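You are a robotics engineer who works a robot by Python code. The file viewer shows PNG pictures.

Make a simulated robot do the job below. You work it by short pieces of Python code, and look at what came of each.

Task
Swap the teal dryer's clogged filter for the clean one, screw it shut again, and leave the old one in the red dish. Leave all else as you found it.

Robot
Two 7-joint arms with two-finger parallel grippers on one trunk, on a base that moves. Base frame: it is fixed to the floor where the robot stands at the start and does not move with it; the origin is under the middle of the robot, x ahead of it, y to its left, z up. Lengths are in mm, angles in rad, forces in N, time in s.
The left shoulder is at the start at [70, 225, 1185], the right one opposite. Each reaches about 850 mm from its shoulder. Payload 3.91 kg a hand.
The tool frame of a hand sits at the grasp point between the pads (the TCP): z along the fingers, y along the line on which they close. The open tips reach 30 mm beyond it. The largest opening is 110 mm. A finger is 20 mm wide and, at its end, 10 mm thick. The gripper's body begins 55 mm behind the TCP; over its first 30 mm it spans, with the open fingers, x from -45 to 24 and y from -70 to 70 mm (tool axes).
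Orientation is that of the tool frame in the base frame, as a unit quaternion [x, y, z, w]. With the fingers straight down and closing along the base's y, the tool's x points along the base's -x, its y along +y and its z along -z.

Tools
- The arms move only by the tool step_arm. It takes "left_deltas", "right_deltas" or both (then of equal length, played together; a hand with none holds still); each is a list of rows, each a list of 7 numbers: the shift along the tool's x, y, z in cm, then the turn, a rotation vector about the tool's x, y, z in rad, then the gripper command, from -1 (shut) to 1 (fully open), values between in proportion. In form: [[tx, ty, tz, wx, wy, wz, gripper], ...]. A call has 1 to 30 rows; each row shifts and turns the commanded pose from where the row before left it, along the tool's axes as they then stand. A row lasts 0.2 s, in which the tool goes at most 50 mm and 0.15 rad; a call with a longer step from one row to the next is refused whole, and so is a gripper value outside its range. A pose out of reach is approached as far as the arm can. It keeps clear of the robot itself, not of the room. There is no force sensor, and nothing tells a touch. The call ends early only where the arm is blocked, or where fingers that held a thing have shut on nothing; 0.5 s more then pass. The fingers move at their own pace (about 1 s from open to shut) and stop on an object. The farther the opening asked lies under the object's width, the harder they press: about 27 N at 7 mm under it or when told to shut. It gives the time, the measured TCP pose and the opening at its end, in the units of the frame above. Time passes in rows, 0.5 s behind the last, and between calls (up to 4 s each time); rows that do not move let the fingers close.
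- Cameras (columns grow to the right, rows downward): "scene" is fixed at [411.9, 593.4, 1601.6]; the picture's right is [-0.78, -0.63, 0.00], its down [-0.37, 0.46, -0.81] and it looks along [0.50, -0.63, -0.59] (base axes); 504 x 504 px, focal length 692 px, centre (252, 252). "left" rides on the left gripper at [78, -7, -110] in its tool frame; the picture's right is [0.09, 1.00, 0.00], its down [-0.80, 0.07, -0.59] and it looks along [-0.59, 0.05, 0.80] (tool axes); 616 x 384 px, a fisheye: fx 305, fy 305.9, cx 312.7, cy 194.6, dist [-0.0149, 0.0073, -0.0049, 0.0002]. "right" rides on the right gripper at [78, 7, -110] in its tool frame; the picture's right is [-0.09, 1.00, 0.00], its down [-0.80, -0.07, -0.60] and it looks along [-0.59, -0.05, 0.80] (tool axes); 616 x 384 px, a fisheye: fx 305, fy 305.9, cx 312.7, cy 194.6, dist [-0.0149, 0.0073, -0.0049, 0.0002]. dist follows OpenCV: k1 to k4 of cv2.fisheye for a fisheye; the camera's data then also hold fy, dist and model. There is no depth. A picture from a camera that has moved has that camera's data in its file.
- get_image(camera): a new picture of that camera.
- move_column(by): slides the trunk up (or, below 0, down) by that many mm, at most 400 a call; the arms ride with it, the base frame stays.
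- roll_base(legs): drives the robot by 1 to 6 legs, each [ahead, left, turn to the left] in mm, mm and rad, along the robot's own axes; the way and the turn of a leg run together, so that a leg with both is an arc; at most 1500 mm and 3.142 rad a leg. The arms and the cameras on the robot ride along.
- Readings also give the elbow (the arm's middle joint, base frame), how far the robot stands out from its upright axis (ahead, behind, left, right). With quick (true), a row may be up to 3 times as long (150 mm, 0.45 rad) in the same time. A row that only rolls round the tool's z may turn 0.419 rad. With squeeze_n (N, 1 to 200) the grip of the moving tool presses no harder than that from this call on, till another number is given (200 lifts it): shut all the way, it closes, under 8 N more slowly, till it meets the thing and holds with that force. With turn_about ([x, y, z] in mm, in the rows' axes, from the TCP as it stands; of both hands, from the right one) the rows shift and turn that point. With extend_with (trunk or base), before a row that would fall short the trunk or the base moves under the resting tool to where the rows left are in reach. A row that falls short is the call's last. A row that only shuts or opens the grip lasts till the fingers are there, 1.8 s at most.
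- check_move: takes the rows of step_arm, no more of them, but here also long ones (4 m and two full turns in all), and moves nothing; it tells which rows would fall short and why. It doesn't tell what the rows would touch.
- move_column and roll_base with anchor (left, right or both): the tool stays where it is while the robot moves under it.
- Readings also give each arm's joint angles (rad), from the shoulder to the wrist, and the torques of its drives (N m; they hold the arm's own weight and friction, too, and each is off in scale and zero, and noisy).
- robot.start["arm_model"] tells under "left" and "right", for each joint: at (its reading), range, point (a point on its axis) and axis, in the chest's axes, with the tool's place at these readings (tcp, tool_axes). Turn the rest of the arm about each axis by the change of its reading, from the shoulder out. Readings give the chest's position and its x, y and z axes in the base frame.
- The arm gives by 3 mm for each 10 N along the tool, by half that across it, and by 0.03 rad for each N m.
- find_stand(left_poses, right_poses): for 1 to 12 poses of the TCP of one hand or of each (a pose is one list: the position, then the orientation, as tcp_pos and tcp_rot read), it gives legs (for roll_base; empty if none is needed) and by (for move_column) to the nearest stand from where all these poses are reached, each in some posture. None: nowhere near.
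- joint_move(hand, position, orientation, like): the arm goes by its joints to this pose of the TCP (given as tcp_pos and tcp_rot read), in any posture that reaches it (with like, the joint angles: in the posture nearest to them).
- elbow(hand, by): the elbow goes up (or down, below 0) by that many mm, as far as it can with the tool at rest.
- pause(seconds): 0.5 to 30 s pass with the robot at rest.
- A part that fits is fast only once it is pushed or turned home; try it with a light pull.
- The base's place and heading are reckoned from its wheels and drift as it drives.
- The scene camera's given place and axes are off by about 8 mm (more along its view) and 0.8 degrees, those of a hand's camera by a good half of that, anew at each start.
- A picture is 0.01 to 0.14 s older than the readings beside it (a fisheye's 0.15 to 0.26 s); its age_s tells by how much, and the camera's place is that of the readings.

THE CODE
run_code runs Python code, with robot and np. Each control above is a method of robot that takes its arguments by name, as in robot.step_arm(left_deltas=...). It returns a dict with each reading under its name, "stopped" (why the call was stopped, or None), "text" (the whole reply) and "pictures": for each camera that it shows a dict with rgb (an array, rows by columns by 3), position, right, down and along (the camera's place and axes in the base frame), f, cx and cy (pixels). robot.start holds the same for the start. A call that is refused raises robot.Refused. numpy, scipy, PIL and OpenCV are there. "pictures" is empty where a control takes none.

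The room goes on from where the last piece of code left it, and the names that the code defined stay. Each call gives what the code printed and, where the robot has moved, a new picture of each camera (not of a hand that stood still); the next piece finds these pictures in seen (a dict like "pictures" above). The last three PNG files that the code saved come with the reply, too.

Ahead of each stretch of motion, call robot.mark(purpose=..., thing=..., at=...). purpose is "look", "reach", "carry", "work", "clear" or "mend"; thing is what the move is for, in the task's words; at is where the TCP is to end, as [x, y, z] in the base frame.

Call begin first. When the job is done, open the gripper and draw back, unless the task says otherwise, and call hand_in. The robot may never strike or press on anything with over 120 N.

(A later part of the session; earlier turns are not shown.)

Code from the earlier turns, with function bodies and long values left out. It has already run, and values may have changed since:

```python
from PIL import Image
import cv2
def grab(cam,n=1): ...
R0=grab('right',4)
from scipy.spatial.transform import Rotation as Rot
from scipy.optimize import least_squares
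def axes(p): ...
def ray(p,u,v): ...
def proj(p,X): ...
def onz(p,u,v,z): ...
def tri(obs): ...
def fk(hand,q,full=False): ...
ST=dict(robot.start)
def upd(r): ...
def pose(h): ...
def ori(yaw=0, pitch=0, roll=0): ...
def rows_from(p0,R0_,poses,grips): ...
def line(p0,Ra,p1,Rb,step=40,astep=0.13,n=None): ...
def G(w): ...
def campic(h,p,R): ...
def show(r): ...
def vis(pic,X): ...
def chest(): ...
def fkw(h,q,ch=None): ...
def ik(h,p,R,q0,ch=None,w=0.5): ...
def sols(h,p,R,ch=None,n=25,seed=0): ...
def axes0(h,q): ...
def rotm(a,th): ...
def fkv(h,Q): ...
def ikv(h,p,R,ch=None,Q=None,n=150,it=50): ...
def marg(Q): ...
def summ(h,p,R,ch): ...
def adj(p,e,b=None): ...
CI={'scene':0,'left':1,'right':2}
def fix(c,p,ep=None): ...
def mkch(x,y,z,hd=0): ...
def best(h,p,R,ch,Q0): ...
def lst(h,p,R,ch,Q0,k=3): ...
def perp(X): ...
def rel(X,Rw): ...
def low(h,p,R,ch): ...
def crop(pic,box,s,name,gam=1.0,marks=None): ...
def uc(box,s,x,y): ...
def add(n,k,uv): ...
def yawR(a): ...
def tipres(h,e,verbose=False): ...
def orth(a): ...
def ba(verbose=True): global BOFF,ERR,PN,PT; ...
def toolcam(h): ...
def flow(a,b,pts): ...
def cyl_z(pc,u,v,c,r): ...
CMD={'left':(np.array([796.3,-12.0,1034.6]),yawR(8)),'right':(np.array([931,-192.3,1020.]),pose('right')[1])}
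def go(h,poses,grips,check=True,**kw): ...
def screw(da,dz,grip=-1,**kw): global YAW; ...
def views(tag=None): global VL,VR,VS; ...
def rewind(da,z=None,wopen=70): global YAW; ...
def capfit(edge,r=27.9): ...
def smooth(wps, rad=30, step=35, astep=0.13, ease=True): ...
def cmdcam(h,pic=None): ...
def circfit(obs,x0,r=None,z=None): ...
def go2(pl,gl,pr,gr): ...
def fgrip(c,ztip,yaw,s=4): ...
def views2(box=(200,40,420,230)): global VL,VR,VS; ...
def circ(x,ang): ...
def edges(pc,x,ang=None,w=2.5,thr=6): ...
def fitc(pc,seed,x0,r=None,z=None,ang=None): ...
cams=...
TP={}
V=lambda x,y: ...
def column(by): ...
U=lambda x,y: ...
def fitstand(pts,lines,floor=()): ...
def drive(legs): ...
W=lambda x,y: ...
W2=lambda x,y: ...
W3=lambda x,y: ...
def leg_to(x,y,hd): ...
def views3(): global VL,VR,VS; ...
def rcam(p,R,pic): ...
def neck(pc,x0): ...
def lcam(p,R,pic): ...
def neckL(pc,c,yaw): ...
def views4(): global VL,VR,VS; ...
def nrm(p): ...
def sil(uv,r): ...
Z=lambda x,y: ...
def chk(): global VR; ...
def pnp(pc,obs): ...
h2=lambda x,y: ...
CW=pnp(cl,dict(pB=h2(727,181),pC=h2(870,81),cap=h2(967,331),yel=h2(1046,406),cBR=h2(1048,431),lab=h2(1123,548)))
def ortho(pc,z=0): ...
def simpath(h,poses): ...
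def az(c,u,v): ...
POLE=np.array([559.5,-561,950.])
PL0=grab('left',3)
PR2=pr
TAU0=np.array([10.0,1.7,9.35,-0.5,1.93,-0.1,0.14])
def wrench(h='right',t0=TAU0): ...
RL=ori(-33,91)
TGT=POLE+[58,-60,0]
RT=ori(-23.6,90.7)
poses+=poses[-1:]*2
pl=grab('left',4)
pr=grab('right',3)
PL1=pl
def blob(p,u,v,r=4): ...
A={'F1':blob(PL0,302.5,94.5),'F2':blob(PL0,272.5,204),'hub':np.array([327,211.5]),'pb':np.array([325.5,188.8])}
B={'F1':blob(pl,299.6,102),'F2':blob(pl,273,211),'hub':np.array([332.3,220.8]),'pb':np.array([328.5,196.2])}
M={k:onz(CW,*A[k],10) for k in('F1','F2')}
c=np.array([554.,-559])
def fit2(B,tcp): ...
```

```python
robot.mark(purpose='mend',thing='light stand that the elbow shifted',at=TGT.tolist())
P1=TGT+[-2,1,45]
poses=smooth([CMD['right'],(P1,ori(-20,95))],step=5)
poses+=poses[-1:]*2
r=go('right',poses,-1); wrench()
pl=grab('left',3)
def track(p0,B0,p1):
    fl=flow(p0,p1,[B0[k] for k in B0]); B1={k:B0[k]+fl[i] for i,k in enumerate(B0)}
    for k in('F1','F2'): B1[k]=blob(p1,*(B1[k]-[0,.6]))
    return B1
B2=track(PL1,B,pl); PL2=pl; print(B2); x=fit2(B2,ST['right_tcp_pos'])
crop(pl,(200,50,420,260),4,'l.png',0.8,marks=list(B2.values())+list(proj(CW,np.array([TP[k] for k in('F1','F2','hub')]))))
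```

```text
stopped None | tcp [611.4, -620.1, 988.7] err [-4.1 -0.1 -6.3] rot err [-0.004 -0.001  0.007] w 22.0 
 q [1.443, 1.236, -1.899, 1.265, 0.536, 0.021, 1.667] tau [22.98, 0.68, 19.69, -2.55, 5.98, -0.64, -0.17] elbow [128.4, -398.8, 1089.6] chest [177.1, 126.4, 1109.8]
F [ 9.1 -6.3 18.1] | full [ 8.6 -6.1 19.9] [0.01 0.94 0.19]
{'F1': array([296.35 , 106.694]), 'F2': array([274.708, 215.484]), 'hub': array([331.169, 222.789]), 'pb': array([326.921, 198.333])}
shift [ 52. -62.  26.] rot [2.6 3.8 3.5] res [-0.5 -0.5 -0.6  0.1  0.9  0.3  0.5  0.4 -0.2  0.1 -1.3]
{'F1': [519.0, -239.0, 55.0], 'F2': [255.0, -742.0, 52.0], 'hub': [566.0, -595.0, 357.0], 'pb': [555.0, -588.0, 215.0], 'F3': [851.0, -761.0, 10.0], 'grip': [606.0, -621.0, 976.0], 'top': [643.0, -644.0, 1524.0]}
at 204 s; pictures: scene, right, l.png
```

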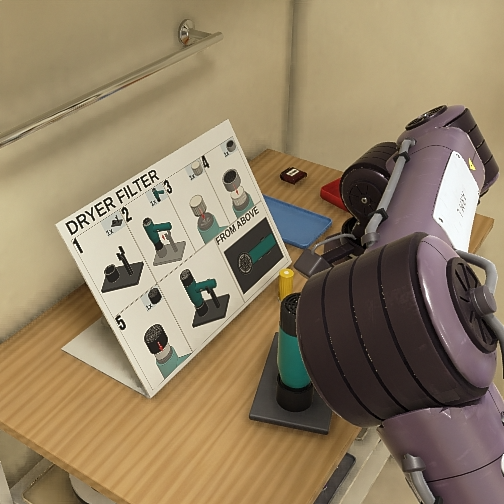

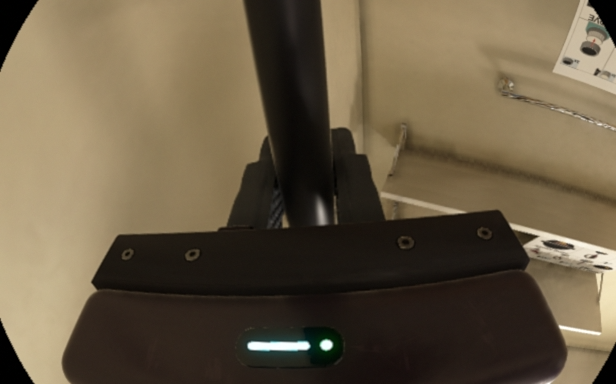

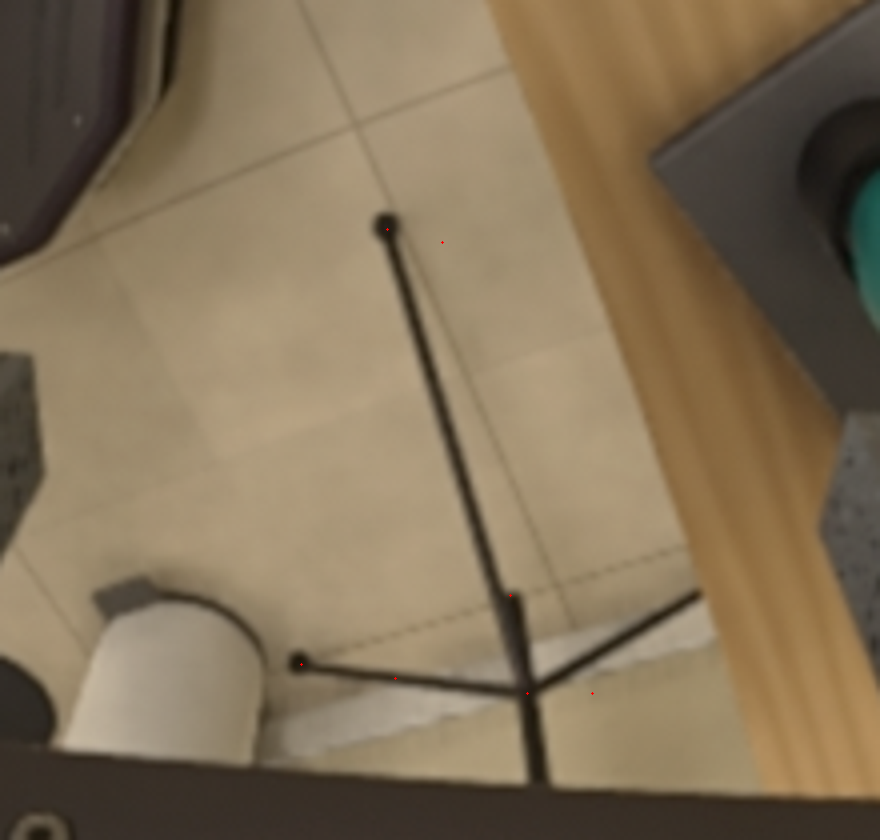

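```python
pics={}
def scan(n,v,d=0):
    if isinstance(v,dict):
        if 'rgb' in v and 'position' in v: pics[n]=v
        elif d<2:
            for k,w in list(v.items()): scan(f'{n}[{k!r}]',w,d+1)
    elif isinstance(v,(list,tuple)) and d<2 and len(v)<100:
        for i,w in enumerate(v): scan(f'{n}[{i}]',w,d+1)
for n_,v_ in list(globals().items()):
    if n_ not in('pics','__builtins__'): scan(n_,v_)
sig=set()
for n_,p_ in pics.items():
    s_=(tuple(np.round(p_['position'])),int(p_['rgb'][::40,::40].sum()))
    if s_ in sig: continue
    sig.add(s_)
    try: uv=proj(p_,np.array([[880,-740,10.]]))[0]
    except Exception as e: continue
    H,W=p_['rgb'].shape[:2]
    if 0<uv[0]<W and 0<uv[1]<H and W>600: print(n_,np.round(p_['position']),uv.round())
```

```text
seen['left'] [ 697.  126. 1184.] [396. 182.]
P['right'] [ 318. -192. 1301.] [210. 138.]
P['left'] [ 436.  213. 1268.] [113. 101.]
L0 [ 436.  213. 1268.] [113. 101.]
R0 [ 318. -192. 1301.] [210. 138.]
pts[0][0] [ 962.  200. 1165.] [532.  52.]
PICS['L3'][1] [ 919.  125. 1275.] [502.  50.]
PICS['L5'][1] [ 720.  -31. 1144.] [129.  23.]
PICS['L6'][1] [ 723.  -32. 1108.] [125.  23.]
pl [ 697.  126. 1184.] [396. 182.]
L1 [ 438.  214. 1401.] [126.  93.]
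PC['L0'] [ 434.  217. 1270.] [117. 104.]
PC['R0'] [ 323. -192. 1299.] [208. 137.]
PC['L3'] [ 924.  122. 1276.] [506.  51.]
PC['L5'] [ 716.  -27. 1147.] [132.  21.]
PC['L6'] [ 720.  -28. 1109.] [129.  24.]
L5b [ 720.  -31. 1144.] [129.  23.]
L11 [ 928.  137. 1224.] [510.  39.]
cl [ 701.  130. 1187.] [399. 183.]
F['L'][0] [ 931.  131. 1227.] [514.  39.]
LG [ 927.  137. 1224.] [510.  39.]
L8MM [ 927.  137. 1224.] [510.  39.]
L20 [ 927.  137. 1224.] [510.  39.]
L12 [ 929.  134. 1223.] [510.  40.]
L13 [ 929.  134. 1223.] [510.  40.]
cams['L1'][0] [ 435.  218. 1402.] [130.  95.]
cams['L11'][0] [ 931.  131. 1227.] [514.  39.]
L14 [ 928.  136. 1164.] [517.  42.]
L15 [ 929.  137. 1161.] [518.  42.]
L16 [ 929.  137. 1161.] [518.  42.]
L17 [ 958.  204. 1163.] [527.  51.]
LC1 [868. 222. 947.] [448. 205.]
LB [ 879.  -18. 1107.] [500.  15.]
L20_ [ 697.  128. 1184.] [396. 182.]
CW [ 696.  129. 1187.] [399. 183.]
PL0 [ 697.  127. 1183.] [396. 181.]
PL1 [ 695.  128. 1182.] [396. 181.]
at 204 s; pictures: none, as the robot has not moved
```

```python
ims=[]
for c_ in (PC['R0'],PC['L0'],cams['L1'][0],PC['L5']):
    uv=proj(c_,np.array([[860,-720,60.]]))[0].astype(int); u0=max(uv[0]-50,0); v0=max(uv[1]-50,0)
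    ims.append(crop(c_,(u0,v0,u0+100,v0+100),6,None,0.7,marks=proj(c_,np.array([[851,-761,10.],[826,-714,10]]))))
Image.fromarray(np.vstack([np.hstack(ims[:2]),np.hstack(ims[2:])])).save('a.png')
crop(R0,(0,0,400,300),3,'b.png',0.7)
```

```text
at 204 s; pictures: a.png, b.png
```

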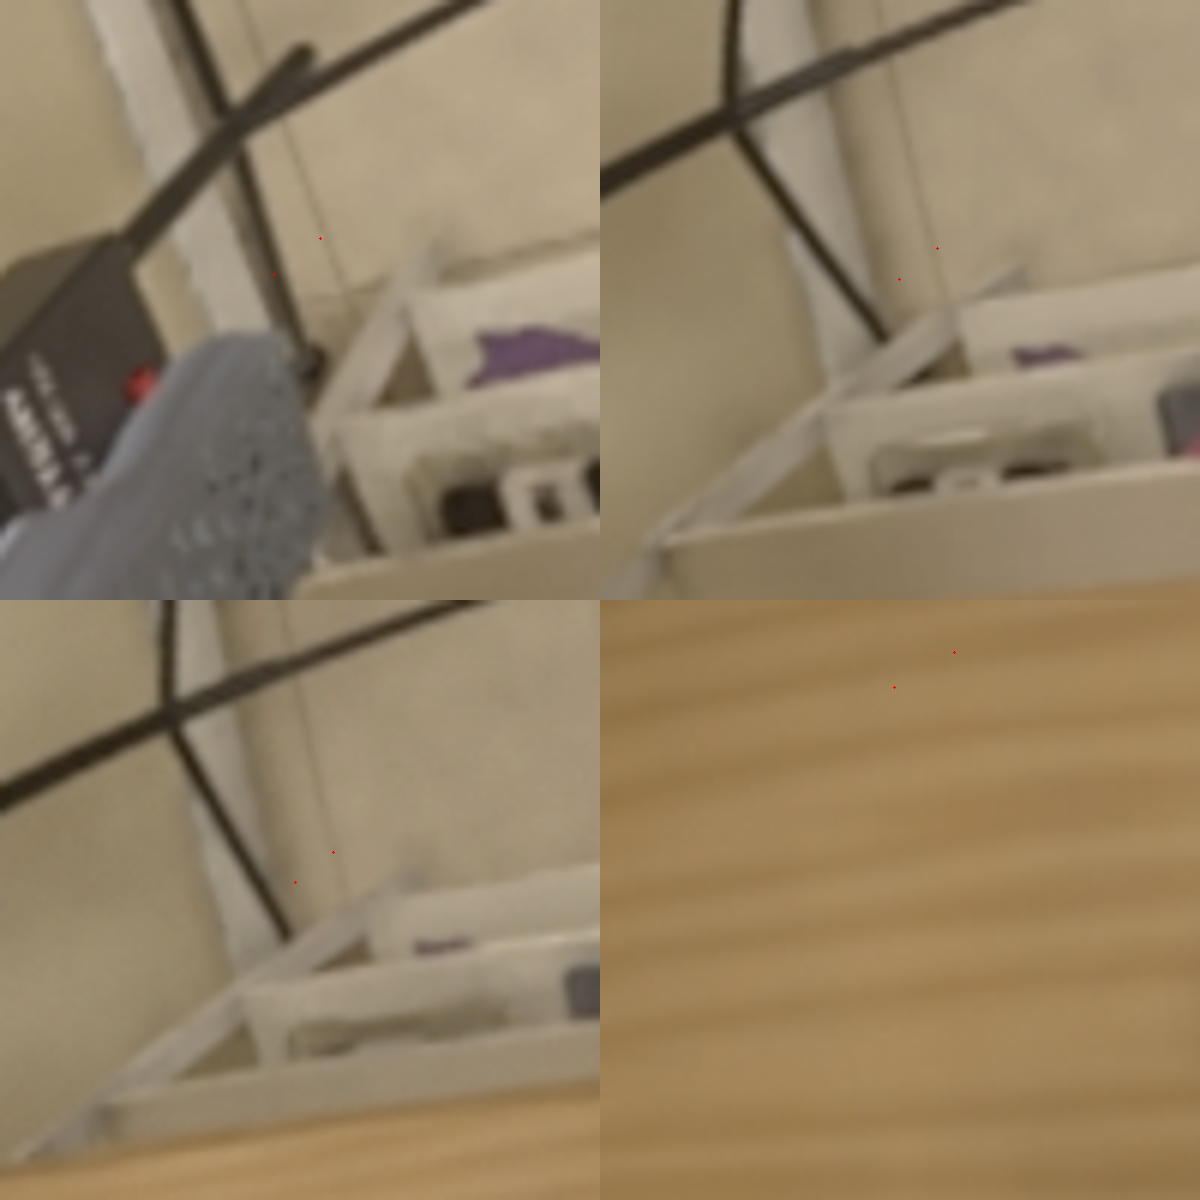

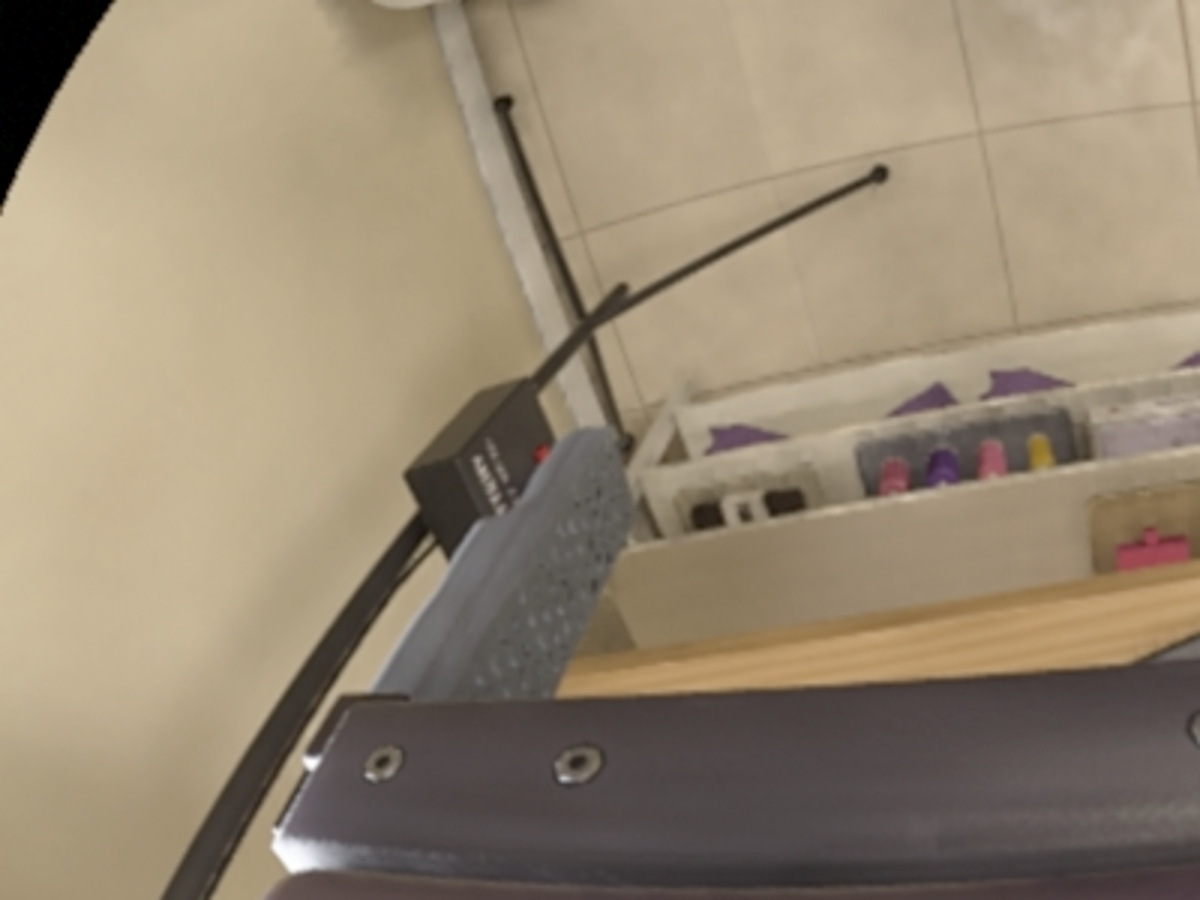

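```python
robot.mark(purpose='mend',thing='light stand that the elbow shifted',at=TGT.tolist())
P2=P1+[0,0,14]
poses=[(P1+[0,0,z],ori(-20+a*.6,95+a)) for z,a in((2,0),(6,0),(10,0),(13,.2),(14,.6),(14,1.1),(14,1.6),(14,1.9),(14,2),(14,2),(14,2))]
r=go('right',poses,-1); wrench()
pl=grab('left',3)
B3=track(PL2,B2,pl); PL3=pl; print(B3); x=fit2(B3,ST['right_tcp_pos'])
crop(pl,(200,50,420,260),4,'l.png',0.8,marks=list(B3.values())+list(proj(CW,np.array([TP[k] for k in('F1','F2','hub')]))))
```

```text
stopped None | tcp [610.7, -619.8, 1002.7] err [-4.8  0.2 -6.3] rot err [0.001 0.004 0.004] w 21.9 
 q [1.447, 1.243, -1.881, 1.265, 0.548, 0.044, 1.663] tau [23.46, 0.79, 20.37, -2.59, 6.23, -0.51, 0.12] elbow [130.8, -402.1, 1089.3] chest [177.2, 126.3, 1109.7]
F [ 8.8 -6.2 19.4] | full [ 8.6 -7.4 20.6] [0.18 0.66 0.62]
{'F1': array([296.128, 107.887]), 'F2': array([275.581, 216.235]), 'hub': array([331.   , 223.301]), 'pb': array([326.791, 198.754])}
shift [ 51. -62.  31.] rot [2.5 3.7 4. ] res [-0.8 -1.  -0.9  0.2  1.3  0.7  0.9  0.7 -0.3  0.1 -2.2]
{'F1': [517.0, -240.0, 59.0], 'F2': [258.0, -745.0, 56.0], 'hub': [567.0, -595.0, 362.0], 'pb': [555.0, -589.0, 219.0], 'F3': [854.0, -759.0, 15.0], 'grip': [605.0, -621.0, 981.0], 'top': [641.0, -643.0, 1529.0]}
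at 206 s; pictures: scene, right, l.png
```

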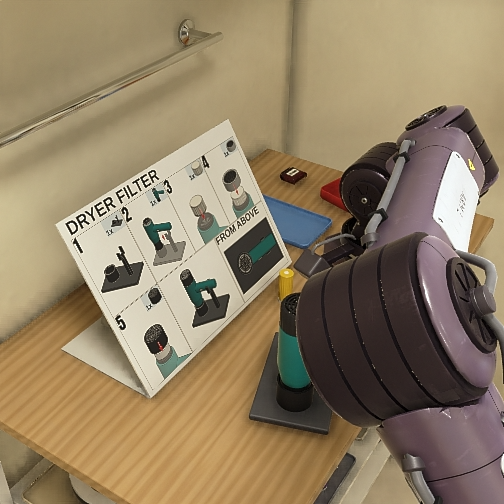

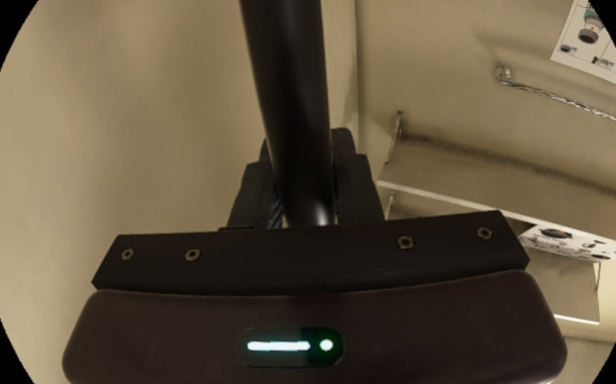

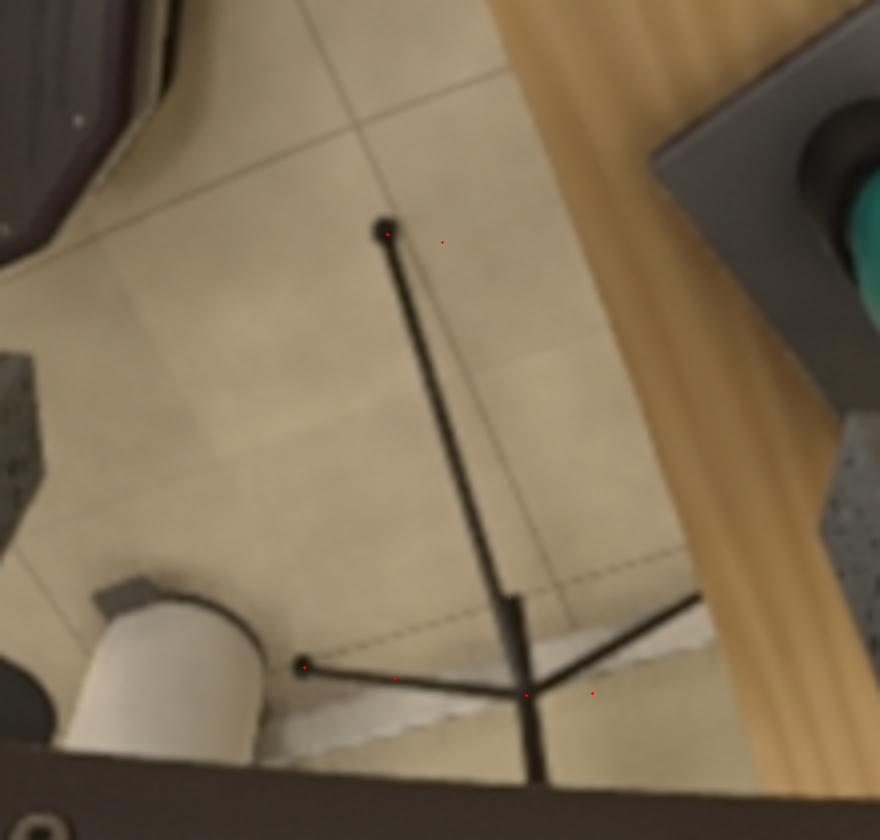

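```python
CL_old=adj(campic('left',*pose('left')),ERR[CI['left']])
LP=np.array([520,20,1075.]); LR=ori(272,8)
poses=smooth([CMD['left'],(LP,LR)],step=30); poses+=poses[-1:]
robot.mark(purpose='look',thing='feet of the light stand',at=LP.tolist())
r=go('left',poses,1)
pl=grab('left',5); PL4=pl
print(ST['right_tcp_pos']); wrench()
crop(pl,(200,60,440,290),4,'l.png',0.8)
```

```text
stopped None | tcp [519.3, 18.5, 1073.6] err [-0.7 -1.5 -1.4] rot err [ 0.007 -0.     0.002] w 109.5 
 q [2.567, 0.527, -1.84, 2.087, -1.18, 0.796, 2.136] tau [9.5, 2.73, 8.3, -4.79, 0.33, -0.36, 0.11] elbow [523.6, 366.8, 1330.8] chest [176.6, 126.7, 1109.3]
[610.8, -620.0, 1002.9]
F [ 9.  -6.7 18.3] | full [ 8.6 -7.4 20.3] [0.16 1.02 0.56]
at 209 s; pictures: scene, left, l.png
```

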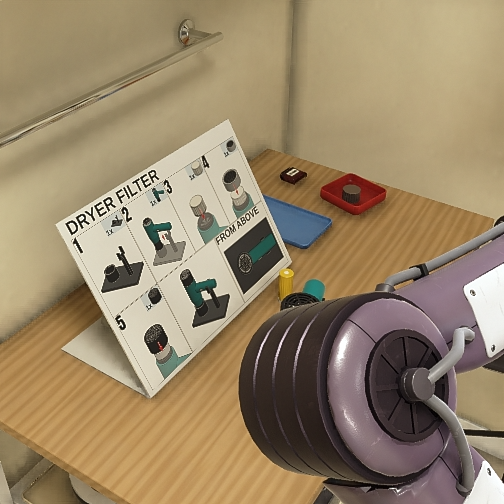

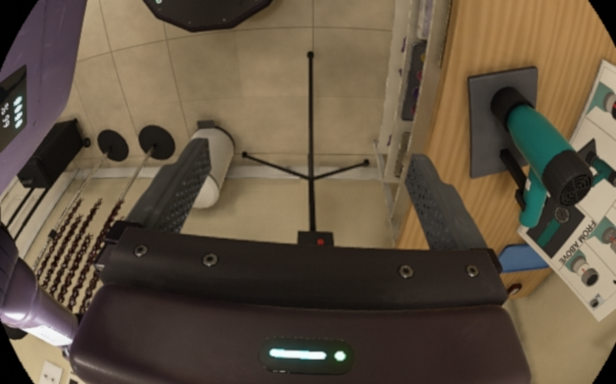

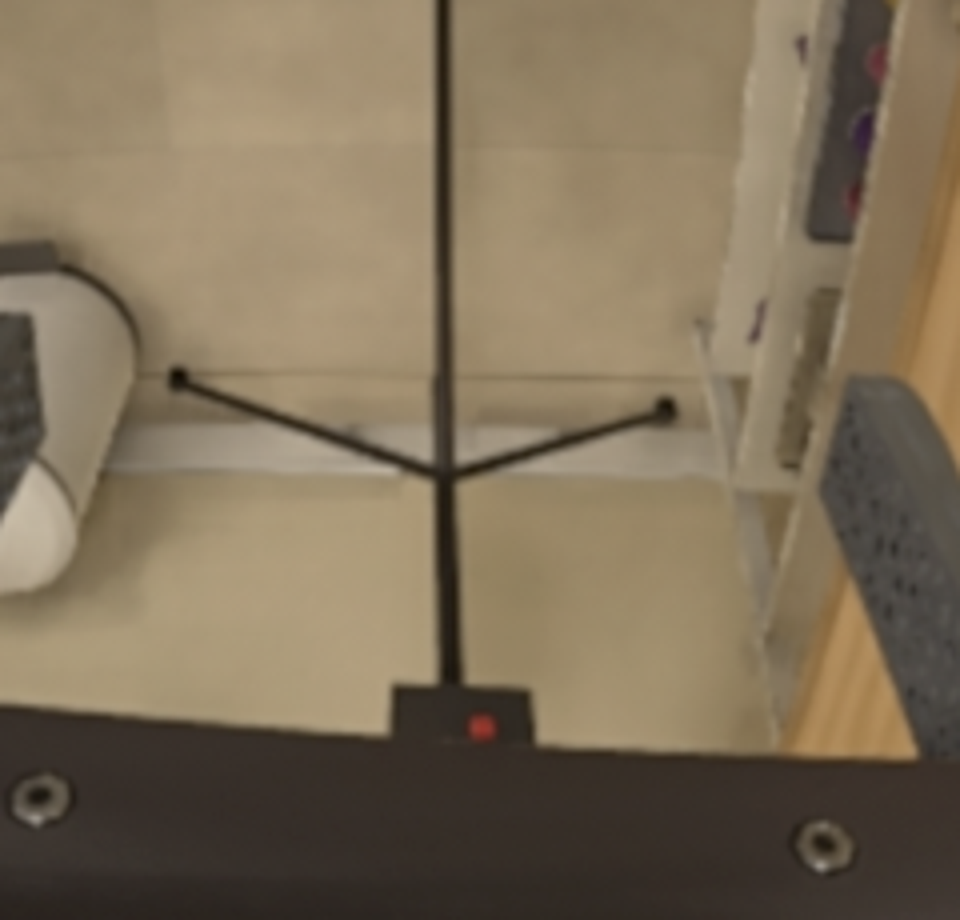

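```python
def camM(c): return np.c_[c['right'],c['down'],c['along']]
def leftcam(pic):
    c=adj(campic('left',*pose('left')),ERR[CI['left']]); Rr=camM(CW)@camM(CL_old).T
    d=dict(c); d['position']=CW['position']+Rr@(c['position']-CL_old['position'])
    for k in('right','down','along'): d[k]=Rr@np.array(c[k])
    d['rgb']=pic['rgb']; return d
C4=leftcam(PL4)
def ortho2(pc,z=0,pts=()):
    xs,ys=np.meshgrid(np.arange(100,1000,1.25),np.arange(-50,-950,-1.25)); uv=proj(pc,np.c_[xs.ravel(),ys.ravel(),np.full(xs.size,z)]).reshape(*xs.shape,2).astype(np.float32)
    im=cv2.remap(pc['rgb'],uv[...,0],uv[...,1],cv2.INTER_CUBIC)
    for p in pts: cv2.circle(im,(int((p[0]-100)/1.25),int((-50-p[1])/1.25)),2,(255,0,0),-1)
    return im
Image.fromarray(np.hstack([ortho2(c,0,[TP[k] for k in('F1','F2','F3')]) for c in(PC['R0'],C4)])).save('o.png')
B4={'F1':blob(PL4,310,55),'F2':blob(PL4,244,154),'F3':blob(PL4,366,162),'hub':np.array([310.8,179.]),'btn':np.array([320.2,241.4])}
print(B4,{k:onz(C4,*B4[k],12).round() for k in('F1','F2','F3')})
```

```text
{'F1': array([310.253,  54.826]), 'F2': array([244.57 , 154.433]), 'F3': array([365.816, 161.912]), 'hub': array([310.8, 179. ]), 'btn': array([320.2, 241.4])} {'F1': array([ 513., -261.,   12.]), 'F2': array([ 247., -782.,   12.]), 'F3': array([ 835., -757.,   12.])}
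at 209 s; pictures: o.png
```

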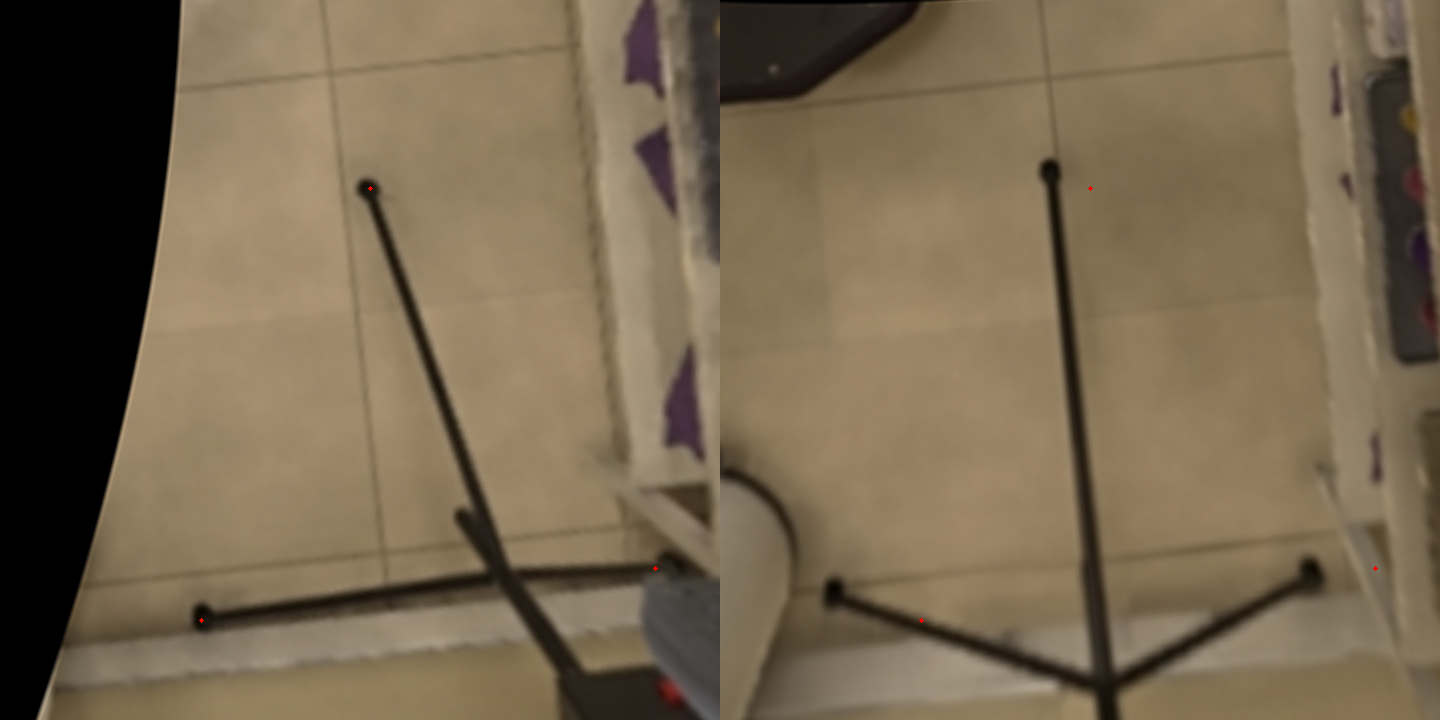

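```python
def poleintool(p,rad=None):
    c=adj(campic('right',np.zeros(3),Rot.identity()),ERR[CI['right']]); g=p['rgb'].mean(2); E=[]
    for v in range(5,125,8):
        row=g[v]; dark=np.median(row[280:310]); thl=(row[215:230].mean()+dark)/2; thr=(row[338:348].mean()+dark)/2
        u=290
        while row[u]<thl or u>280: u-=1
        ul=u+(row[u]-thl)/(row[u]-row[u+1]); u=310
        while row[u]<thr: u+=1
        ur=u-(row[u]-thr)/(row[u]-row[u-1]); E.append((ray(c,ul,v),ray(c,ur,v)))
    def f(x):
        P_=np.array([0,x[0],x[1]]); d=np.array([1,x[2],x[3]]); o=[]
        for a,b in E:
            for e in(a,b): n=np.cross(d,e); o.append(abs((P_-c['position'])@n)/np.linalg.norm(n)-rad)
        return o
    s=least_squares(f,[0,0,0,0]); print('y,z',s.x[:2].round(1),'lean deg',np.degrees(np.arctan(s.x[2:])).round(1),'rms',np.std(s.fun).round(2))
pr=grab('right',3)
for rad in(10,10.5,11): print(rad); poleintool(PR2,rad); poleintool(pr,rad)
crop(pr,(200,0,420,240),4,'r.png',0.6)
```

```text
10
y,z [  3.1 -11.3] lean deg [-1.4  4.8] rms 0.42
y,z [ -0.5 -13.1] lean deg [  0.1 -11.8] rms 0.03
10.5
y,z [ 2.9 -6.1] lean deg [-1.4  4.8] rms 0.44
y,z [-0.9 -9.1] lean deg [  0.1 -11.8] rms 0.03
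11
y,z [ 2.6 -1. ] lean deg [-1.4  4.8] rms 0.46
y,z [-1.2 -5. ] lean deg [  0.1 -11.8] rms 0.03
at 209 s; pictures: r.png
```

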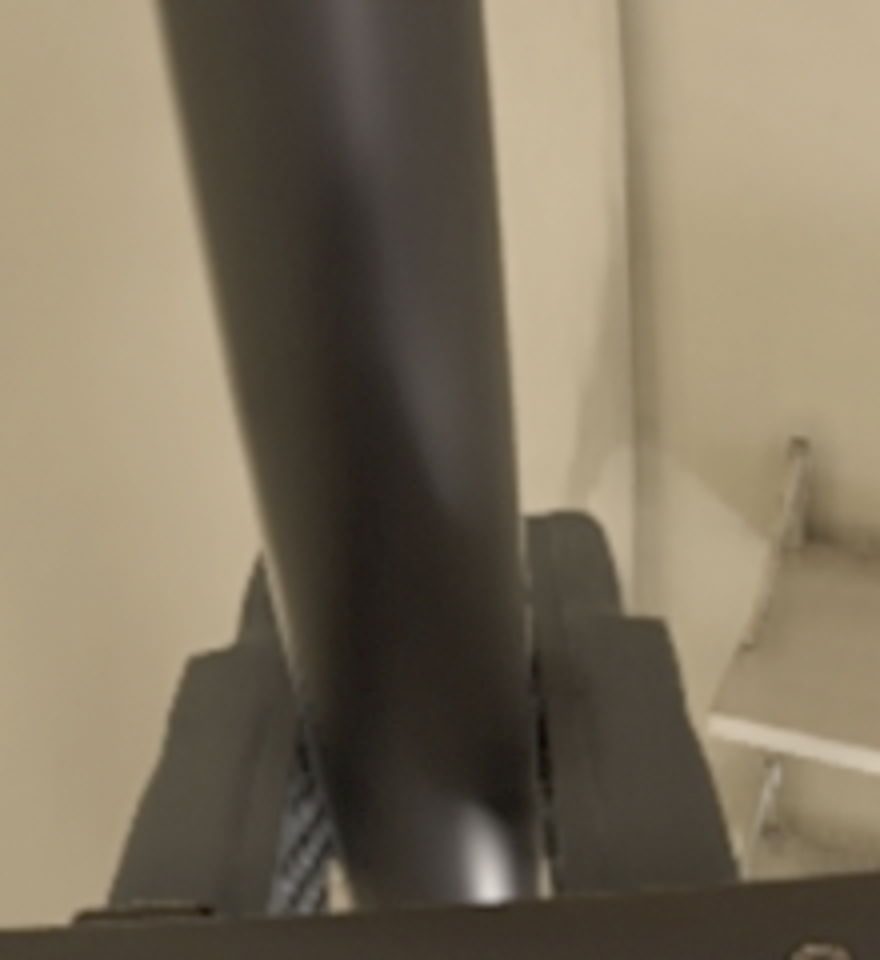

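```python
U0=np.array([548.,-579,983]); RU=ori(-19.5,99.5)
p0,R0_=CMD['right']
poses=smooth([(p0,R0_),(p0+(U0-p0)*0.3+[0,0,-2],ori(-19,97.6)),(U0,RU)],rad=15,step=13); poses+=poses[-1:]
robot.mark(purpose='mend',thing='light stand that the elbow shifted',at=U0.tolist())
r=go('right',poses,-1); wrench()
def feet(prev,name='o.png'):
    p=grab('left',4); c=leftcam(p); o={}
    g=cv2.GaussianBlur(p['rgb'].mean(2),(0,0),1.6)
    for k in('F1','F2','F3'):
        u,v=np.round(proj(c,np.array([prev[k]]))[0]).astype(int); a=g[v-8:v+9,u-8:u+9]; j,i=np.unravel_index(a.argmin(),a.shape)
        o[k]=onz(c,*blob(p,u-8+i,v-8+j),12)
    cen=sum(o.values())/3; d=o['F1']-o['F2']; e=o['F3']-o['F2']
    print({k:v.round().tolist() for k,v in o.items()},'centre',cen.round(),'yaw',np.degrees(np.arctan2(d[1],d[0])).round(1),np.degrees(np.arctan2(e[1],e[0])).round(1),'sides',[np.linalg.norm(o[a]-o[b]).round() for a,b in(('F1','F2'),('F2','F3'),('F1','F3'))])
    Image.fromarray(np.hstack([ortho2(cc,12,list(o.values())) for cc in(PC['R0'],c)])).save(name)
    return o,p,c
FT,PL5,C5=feet({'F1':[520,-245,12],'F2':[250,-750,12],'F3':[835,-757,12]})
poleintool(grab('right',3),11)
```

```text
stopped None | tcp [545.0, -584.3, 988.6] err [-3.  -5.3  5.6] rot err [ 0.005 -0.017 -0.003] w 22.0 
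 q [1.346, 1.429, -1.887, 1.52, 0.728, -0.003, 1.559] tau [10.07, -0.08, 9.45, 3.56, 2.05, 0.83, 0.1] elbow [70.3, -394.2, 1086.4] chest [176.4, 127.6, 1109.8]
F [-3.9  9.6  1.5] | full [-4.5 12.7  5. ] [ 0.69  1.44 -1.04]
{'F1': [516.0, -249.0, 12.0], 'F2': [256.0, -752.0, 12.0], 'F3': [839.0, -761.0, 12.0]} centre [ 537. -587.   12.] yaw 62.6 -0.9 sides [np.float64(566.0), np.float64(583.0), np.float64(605.0)]
y,z [-1.3 -5.7] lean deg [ -0.1 -11. ] rms 0.04
at 212 s; pictures: scene, right, o.png
```

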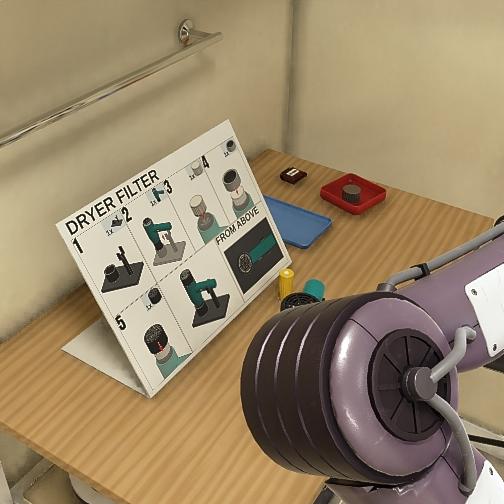

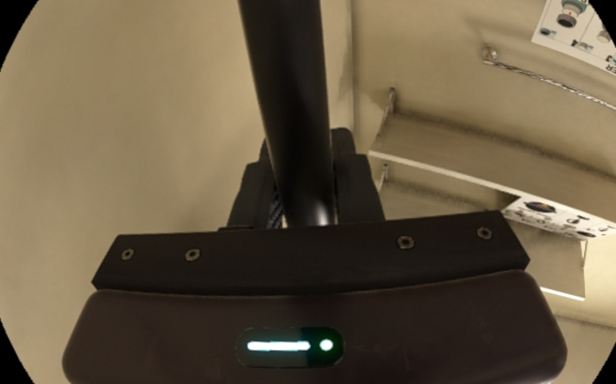

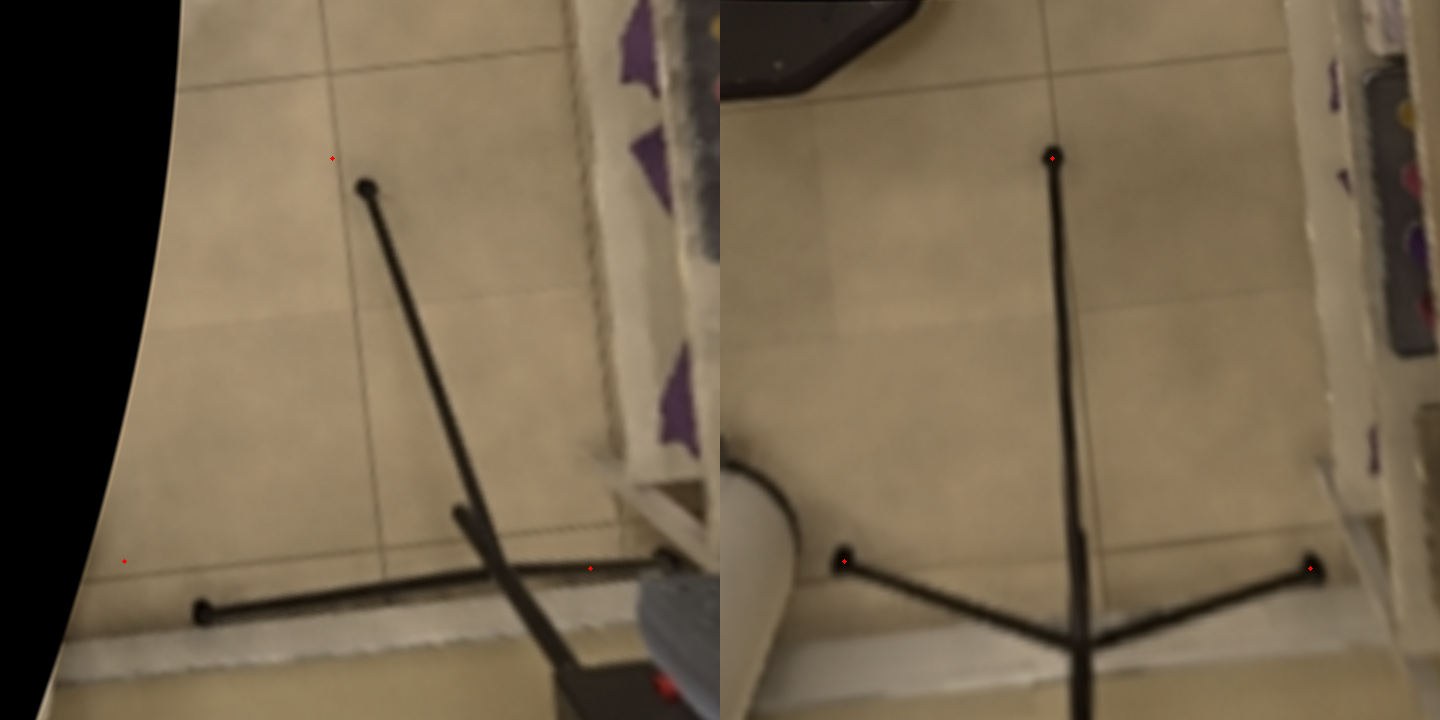

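```python
def rock(U,R,F,tilt,yaw,extra=0):
    d=(F-U)*[1,1,0]; d/=np.linalg.norm(d); T=Rot.from_euler('z',yaw,degrees=True)*Rot.from_rotvec(np.radians(tilt)*np.cross([0,0,1],d))
    return F+T.apply(U-F),Rot.from_euler('z',extra,degrees=True)*T*R
U1=np.array([546,-586,987.]); RU1=ori(-19.5,100); FA=np.array([520,-247,12.])
poses=smooth([CMD['right'],rock(U1,RU1,FA,2.2,0),rock(U1,RU1,FA,2.3,4.5,.7),rock(U1,RU1,FA,2.0,9,1.0)],rad=14,step=10); poses+=poses[-1:]
robot.mark(purpose='mend',thing='light stand that the elbow shifted',at=poses[-1][0].round().tolist())
r=go('right',poses,-1); wrench()
FT6,PL6,C6=feet({'F1':[516,-249,12],'F2':[325,-795,12],'F3':[905,-722,12]})
poleintool(grab('right',3),11)
```

```text
stopped None | tcp [588.6, -548.7, 998.5] err [-2.2 -4.2  0.2] rot err [ 0.004 -0.013  0.001] w 22.0 
 q [1.435, 1.337, -1.957, 1.463, 0.73, 0.124, 1.585] tau [15.36, -0.76, 14.45, 1.84, 4.27, 0.56, -0.12] elbow [102.7, -397.0, 1091.5] chest [177.3, 126.3, 1110.0]
F [1.7 4.5 9.5] | full [ 1.4  5.8 10. ] [-0.08  0.27 -0.47]
{'F1': [517.0, -250.0, 12.0], 'F2': [341.0, -798.0, 12.0], 'F3': [921.0, -714.0, 12.0]} centre [ 593. -587.   12.] yaw 72.2 8.2 sides [np.float64(576.0), np.float64(586.0), np.float64(616.0)]
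y,z [-3.1  2.3] lean deg [  1.8 -17.6] rms 0.29
at 214 s; pictures: scene, right, o.png
```

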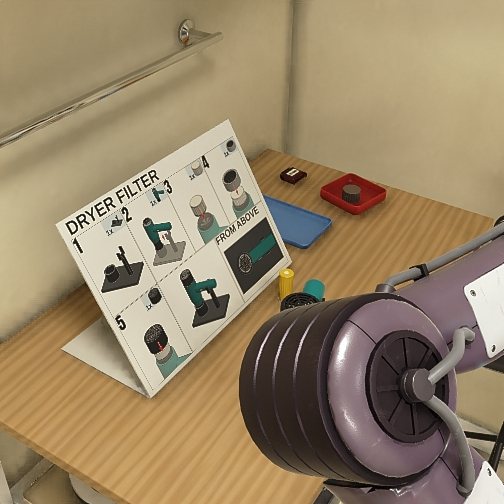

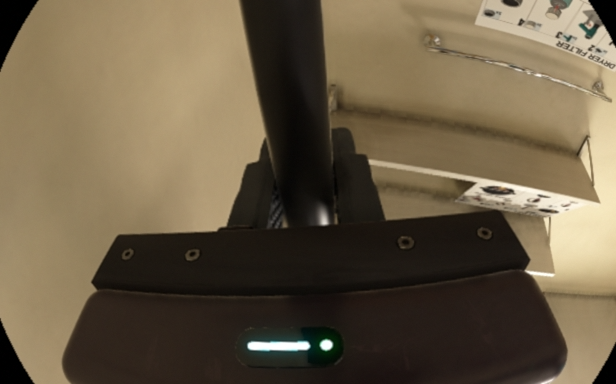

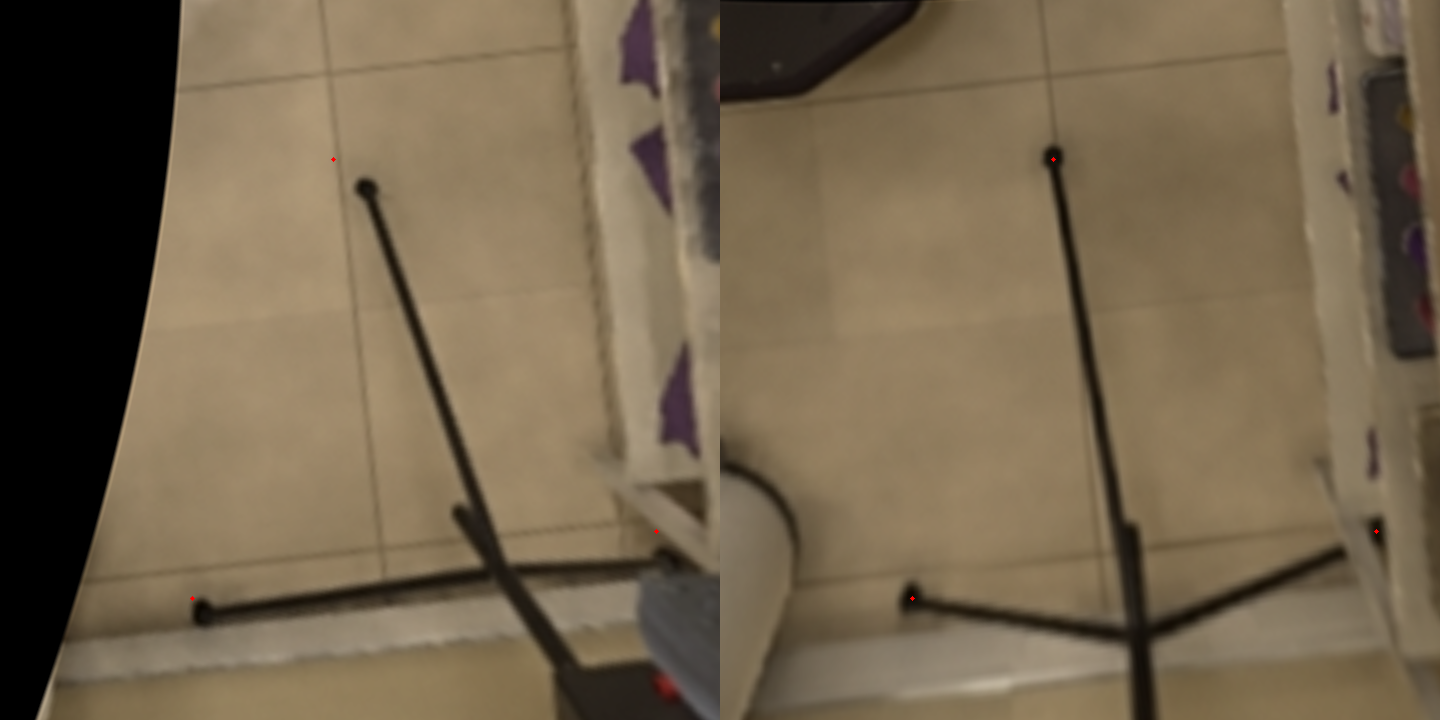

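```python
U2,RU2=rock(U1,RU1,FA,0,9.3,0.3); FB=np.array([346,-786,12.])
mid=rock(U2,RU2,(FA+FB)/2,0.3,0)
U3,RU3=rock(U2,RU2,FB,0,-5.0,-0.3)
poses=smooth([CMD['right'],mid,rock(U2,RU2,FB,2.1,0),rock(U2,RU2,FB,2.1,-5.0,-0.7),(U3,RU3)],rad=[20,9,9],step=10); poses+=poses[-1:]
print(len(poses),U3)
robot.mark(purpose='mend',thing='light stand that the elbow shifted',at=U3.round().tolist())
r=go('right',poses,-1); wrench()
FT7,PL7,C7=feet({'F1':[562,-268,12],'F2':[342,-788,12],'F3':[924,-752,12]})
```

```text
16 [ 617.659 -600.312  987.   ]
stopped None | tcp [614.0, -605.5, 992.4] err [-3.7 -5.2  5.4] rot err [ 0.008 -0.02  -0.003] w 21.6 
 q [1.356, 1.19, -1.869, 1.204, 0.705, 0.087, 1.682] tau [14.6, 0.35, 9.88, 1.2, 2.36, 0.53, 0.17] elbow [141.3, -402.2, 1076.4] chest [177.9, 128.8, 1109.4]
F [1.  3.  4.7] | full [-1.7  7.1 11.9] [ 0.59  3.46 -0.48]
{'F1': [586.0, -278.0, 12.0], 'F2': [342.0, -793.0, 12.0], 'F3': [889.0, -807.0, 12.0]} centre [ 606. -626.   12.] yaw 64.7 -1.5 sides [np.float64(569.0), np.float64(547.0), np.float64(610.0)]
at 217 s; pictures: scene, right, o.png
```

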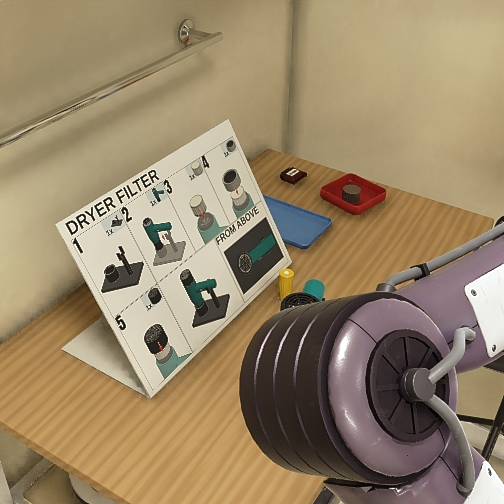

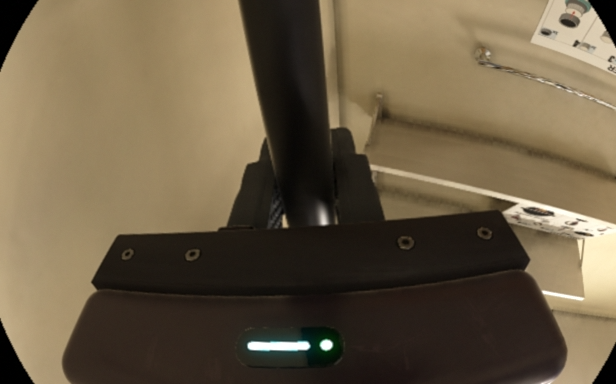

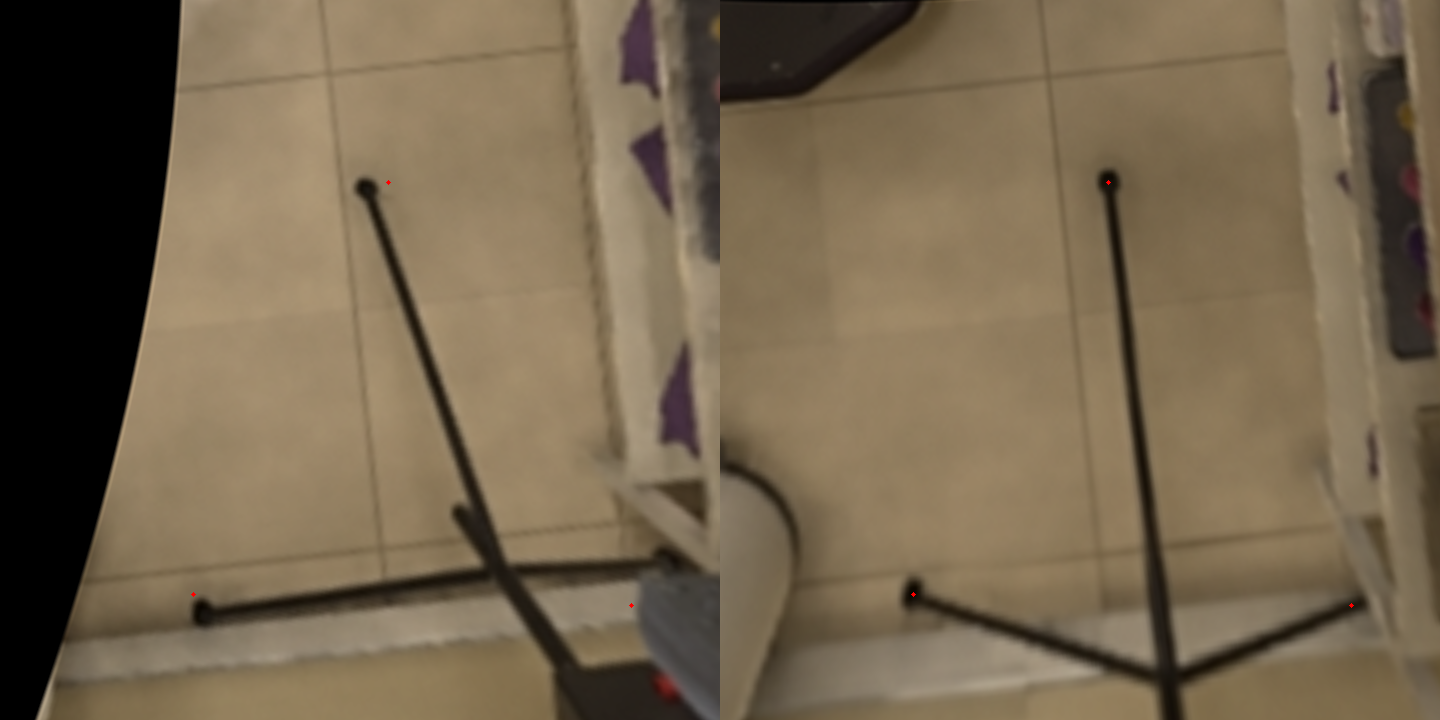

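```python
U4=np.array([626,-615,987.]); RU4=ori(-16.5,100.5)
poses=smooth([CMD['right'],(U4,RU4)],step=8); n=len(poses); poses+=poses[-1:]*3
robot.mark(purpose='mend',thing='light stand that the elbow shifted',at=U4.tolist())
r=go('right',poses,[-1]*(n+1)+[G(40)]*2); wrench()
FT8,PL8,C8=feet({'F1':[586,-278,12],'F2':[342,-793,12],'F3':[924,-772,12]})
pa=grab('right',1); pb_=grab('right',1); poleintool(pa,11); poleintool(pb_,11)
crop(PL8,(290,120,410,220),8,'l.png',0.8)
```

```text
stopped None | tcp [623.4, -614.9, 986.8] err [-2.6  0.1 -0.2] rot err [ 0.004 -0.007 -0.003] w 39.8 
 q [1.36, 1.136, -1.897, 1.121, 0.714, 0.077, 1.721] tau [14.04, 1.97, 8.32, -1.25, 1.77, 0.0, 0.14] elbow [158.4, -399.9, 1075.9] chest [177.1, 128.1, 1109.9]
F [ 2.7 -2.7  2.4] | full [0.2 0.1 9.3] [0.18 3.44 0.16]
{'F1': [587.0, -272.0, 12.0], 'F2': [345.0, -786.0, 12.0], 'F3': [882.0, -792.0, 12.0]} centre [ 605. -617.   12.] yaw 64.9 -0.6 sides [np.float64(568.0), np.float64(536.0), np.float64(598.0)]
y,z [ 1.9 16.5] lean deg [ -0.2 -11.1] rms 0.08
y,z [ 1.9 16.5] lean deg [ -0.3 -11.1] rms 0.08
at 220 s; pictures: scene, right, o.png, l.png
```

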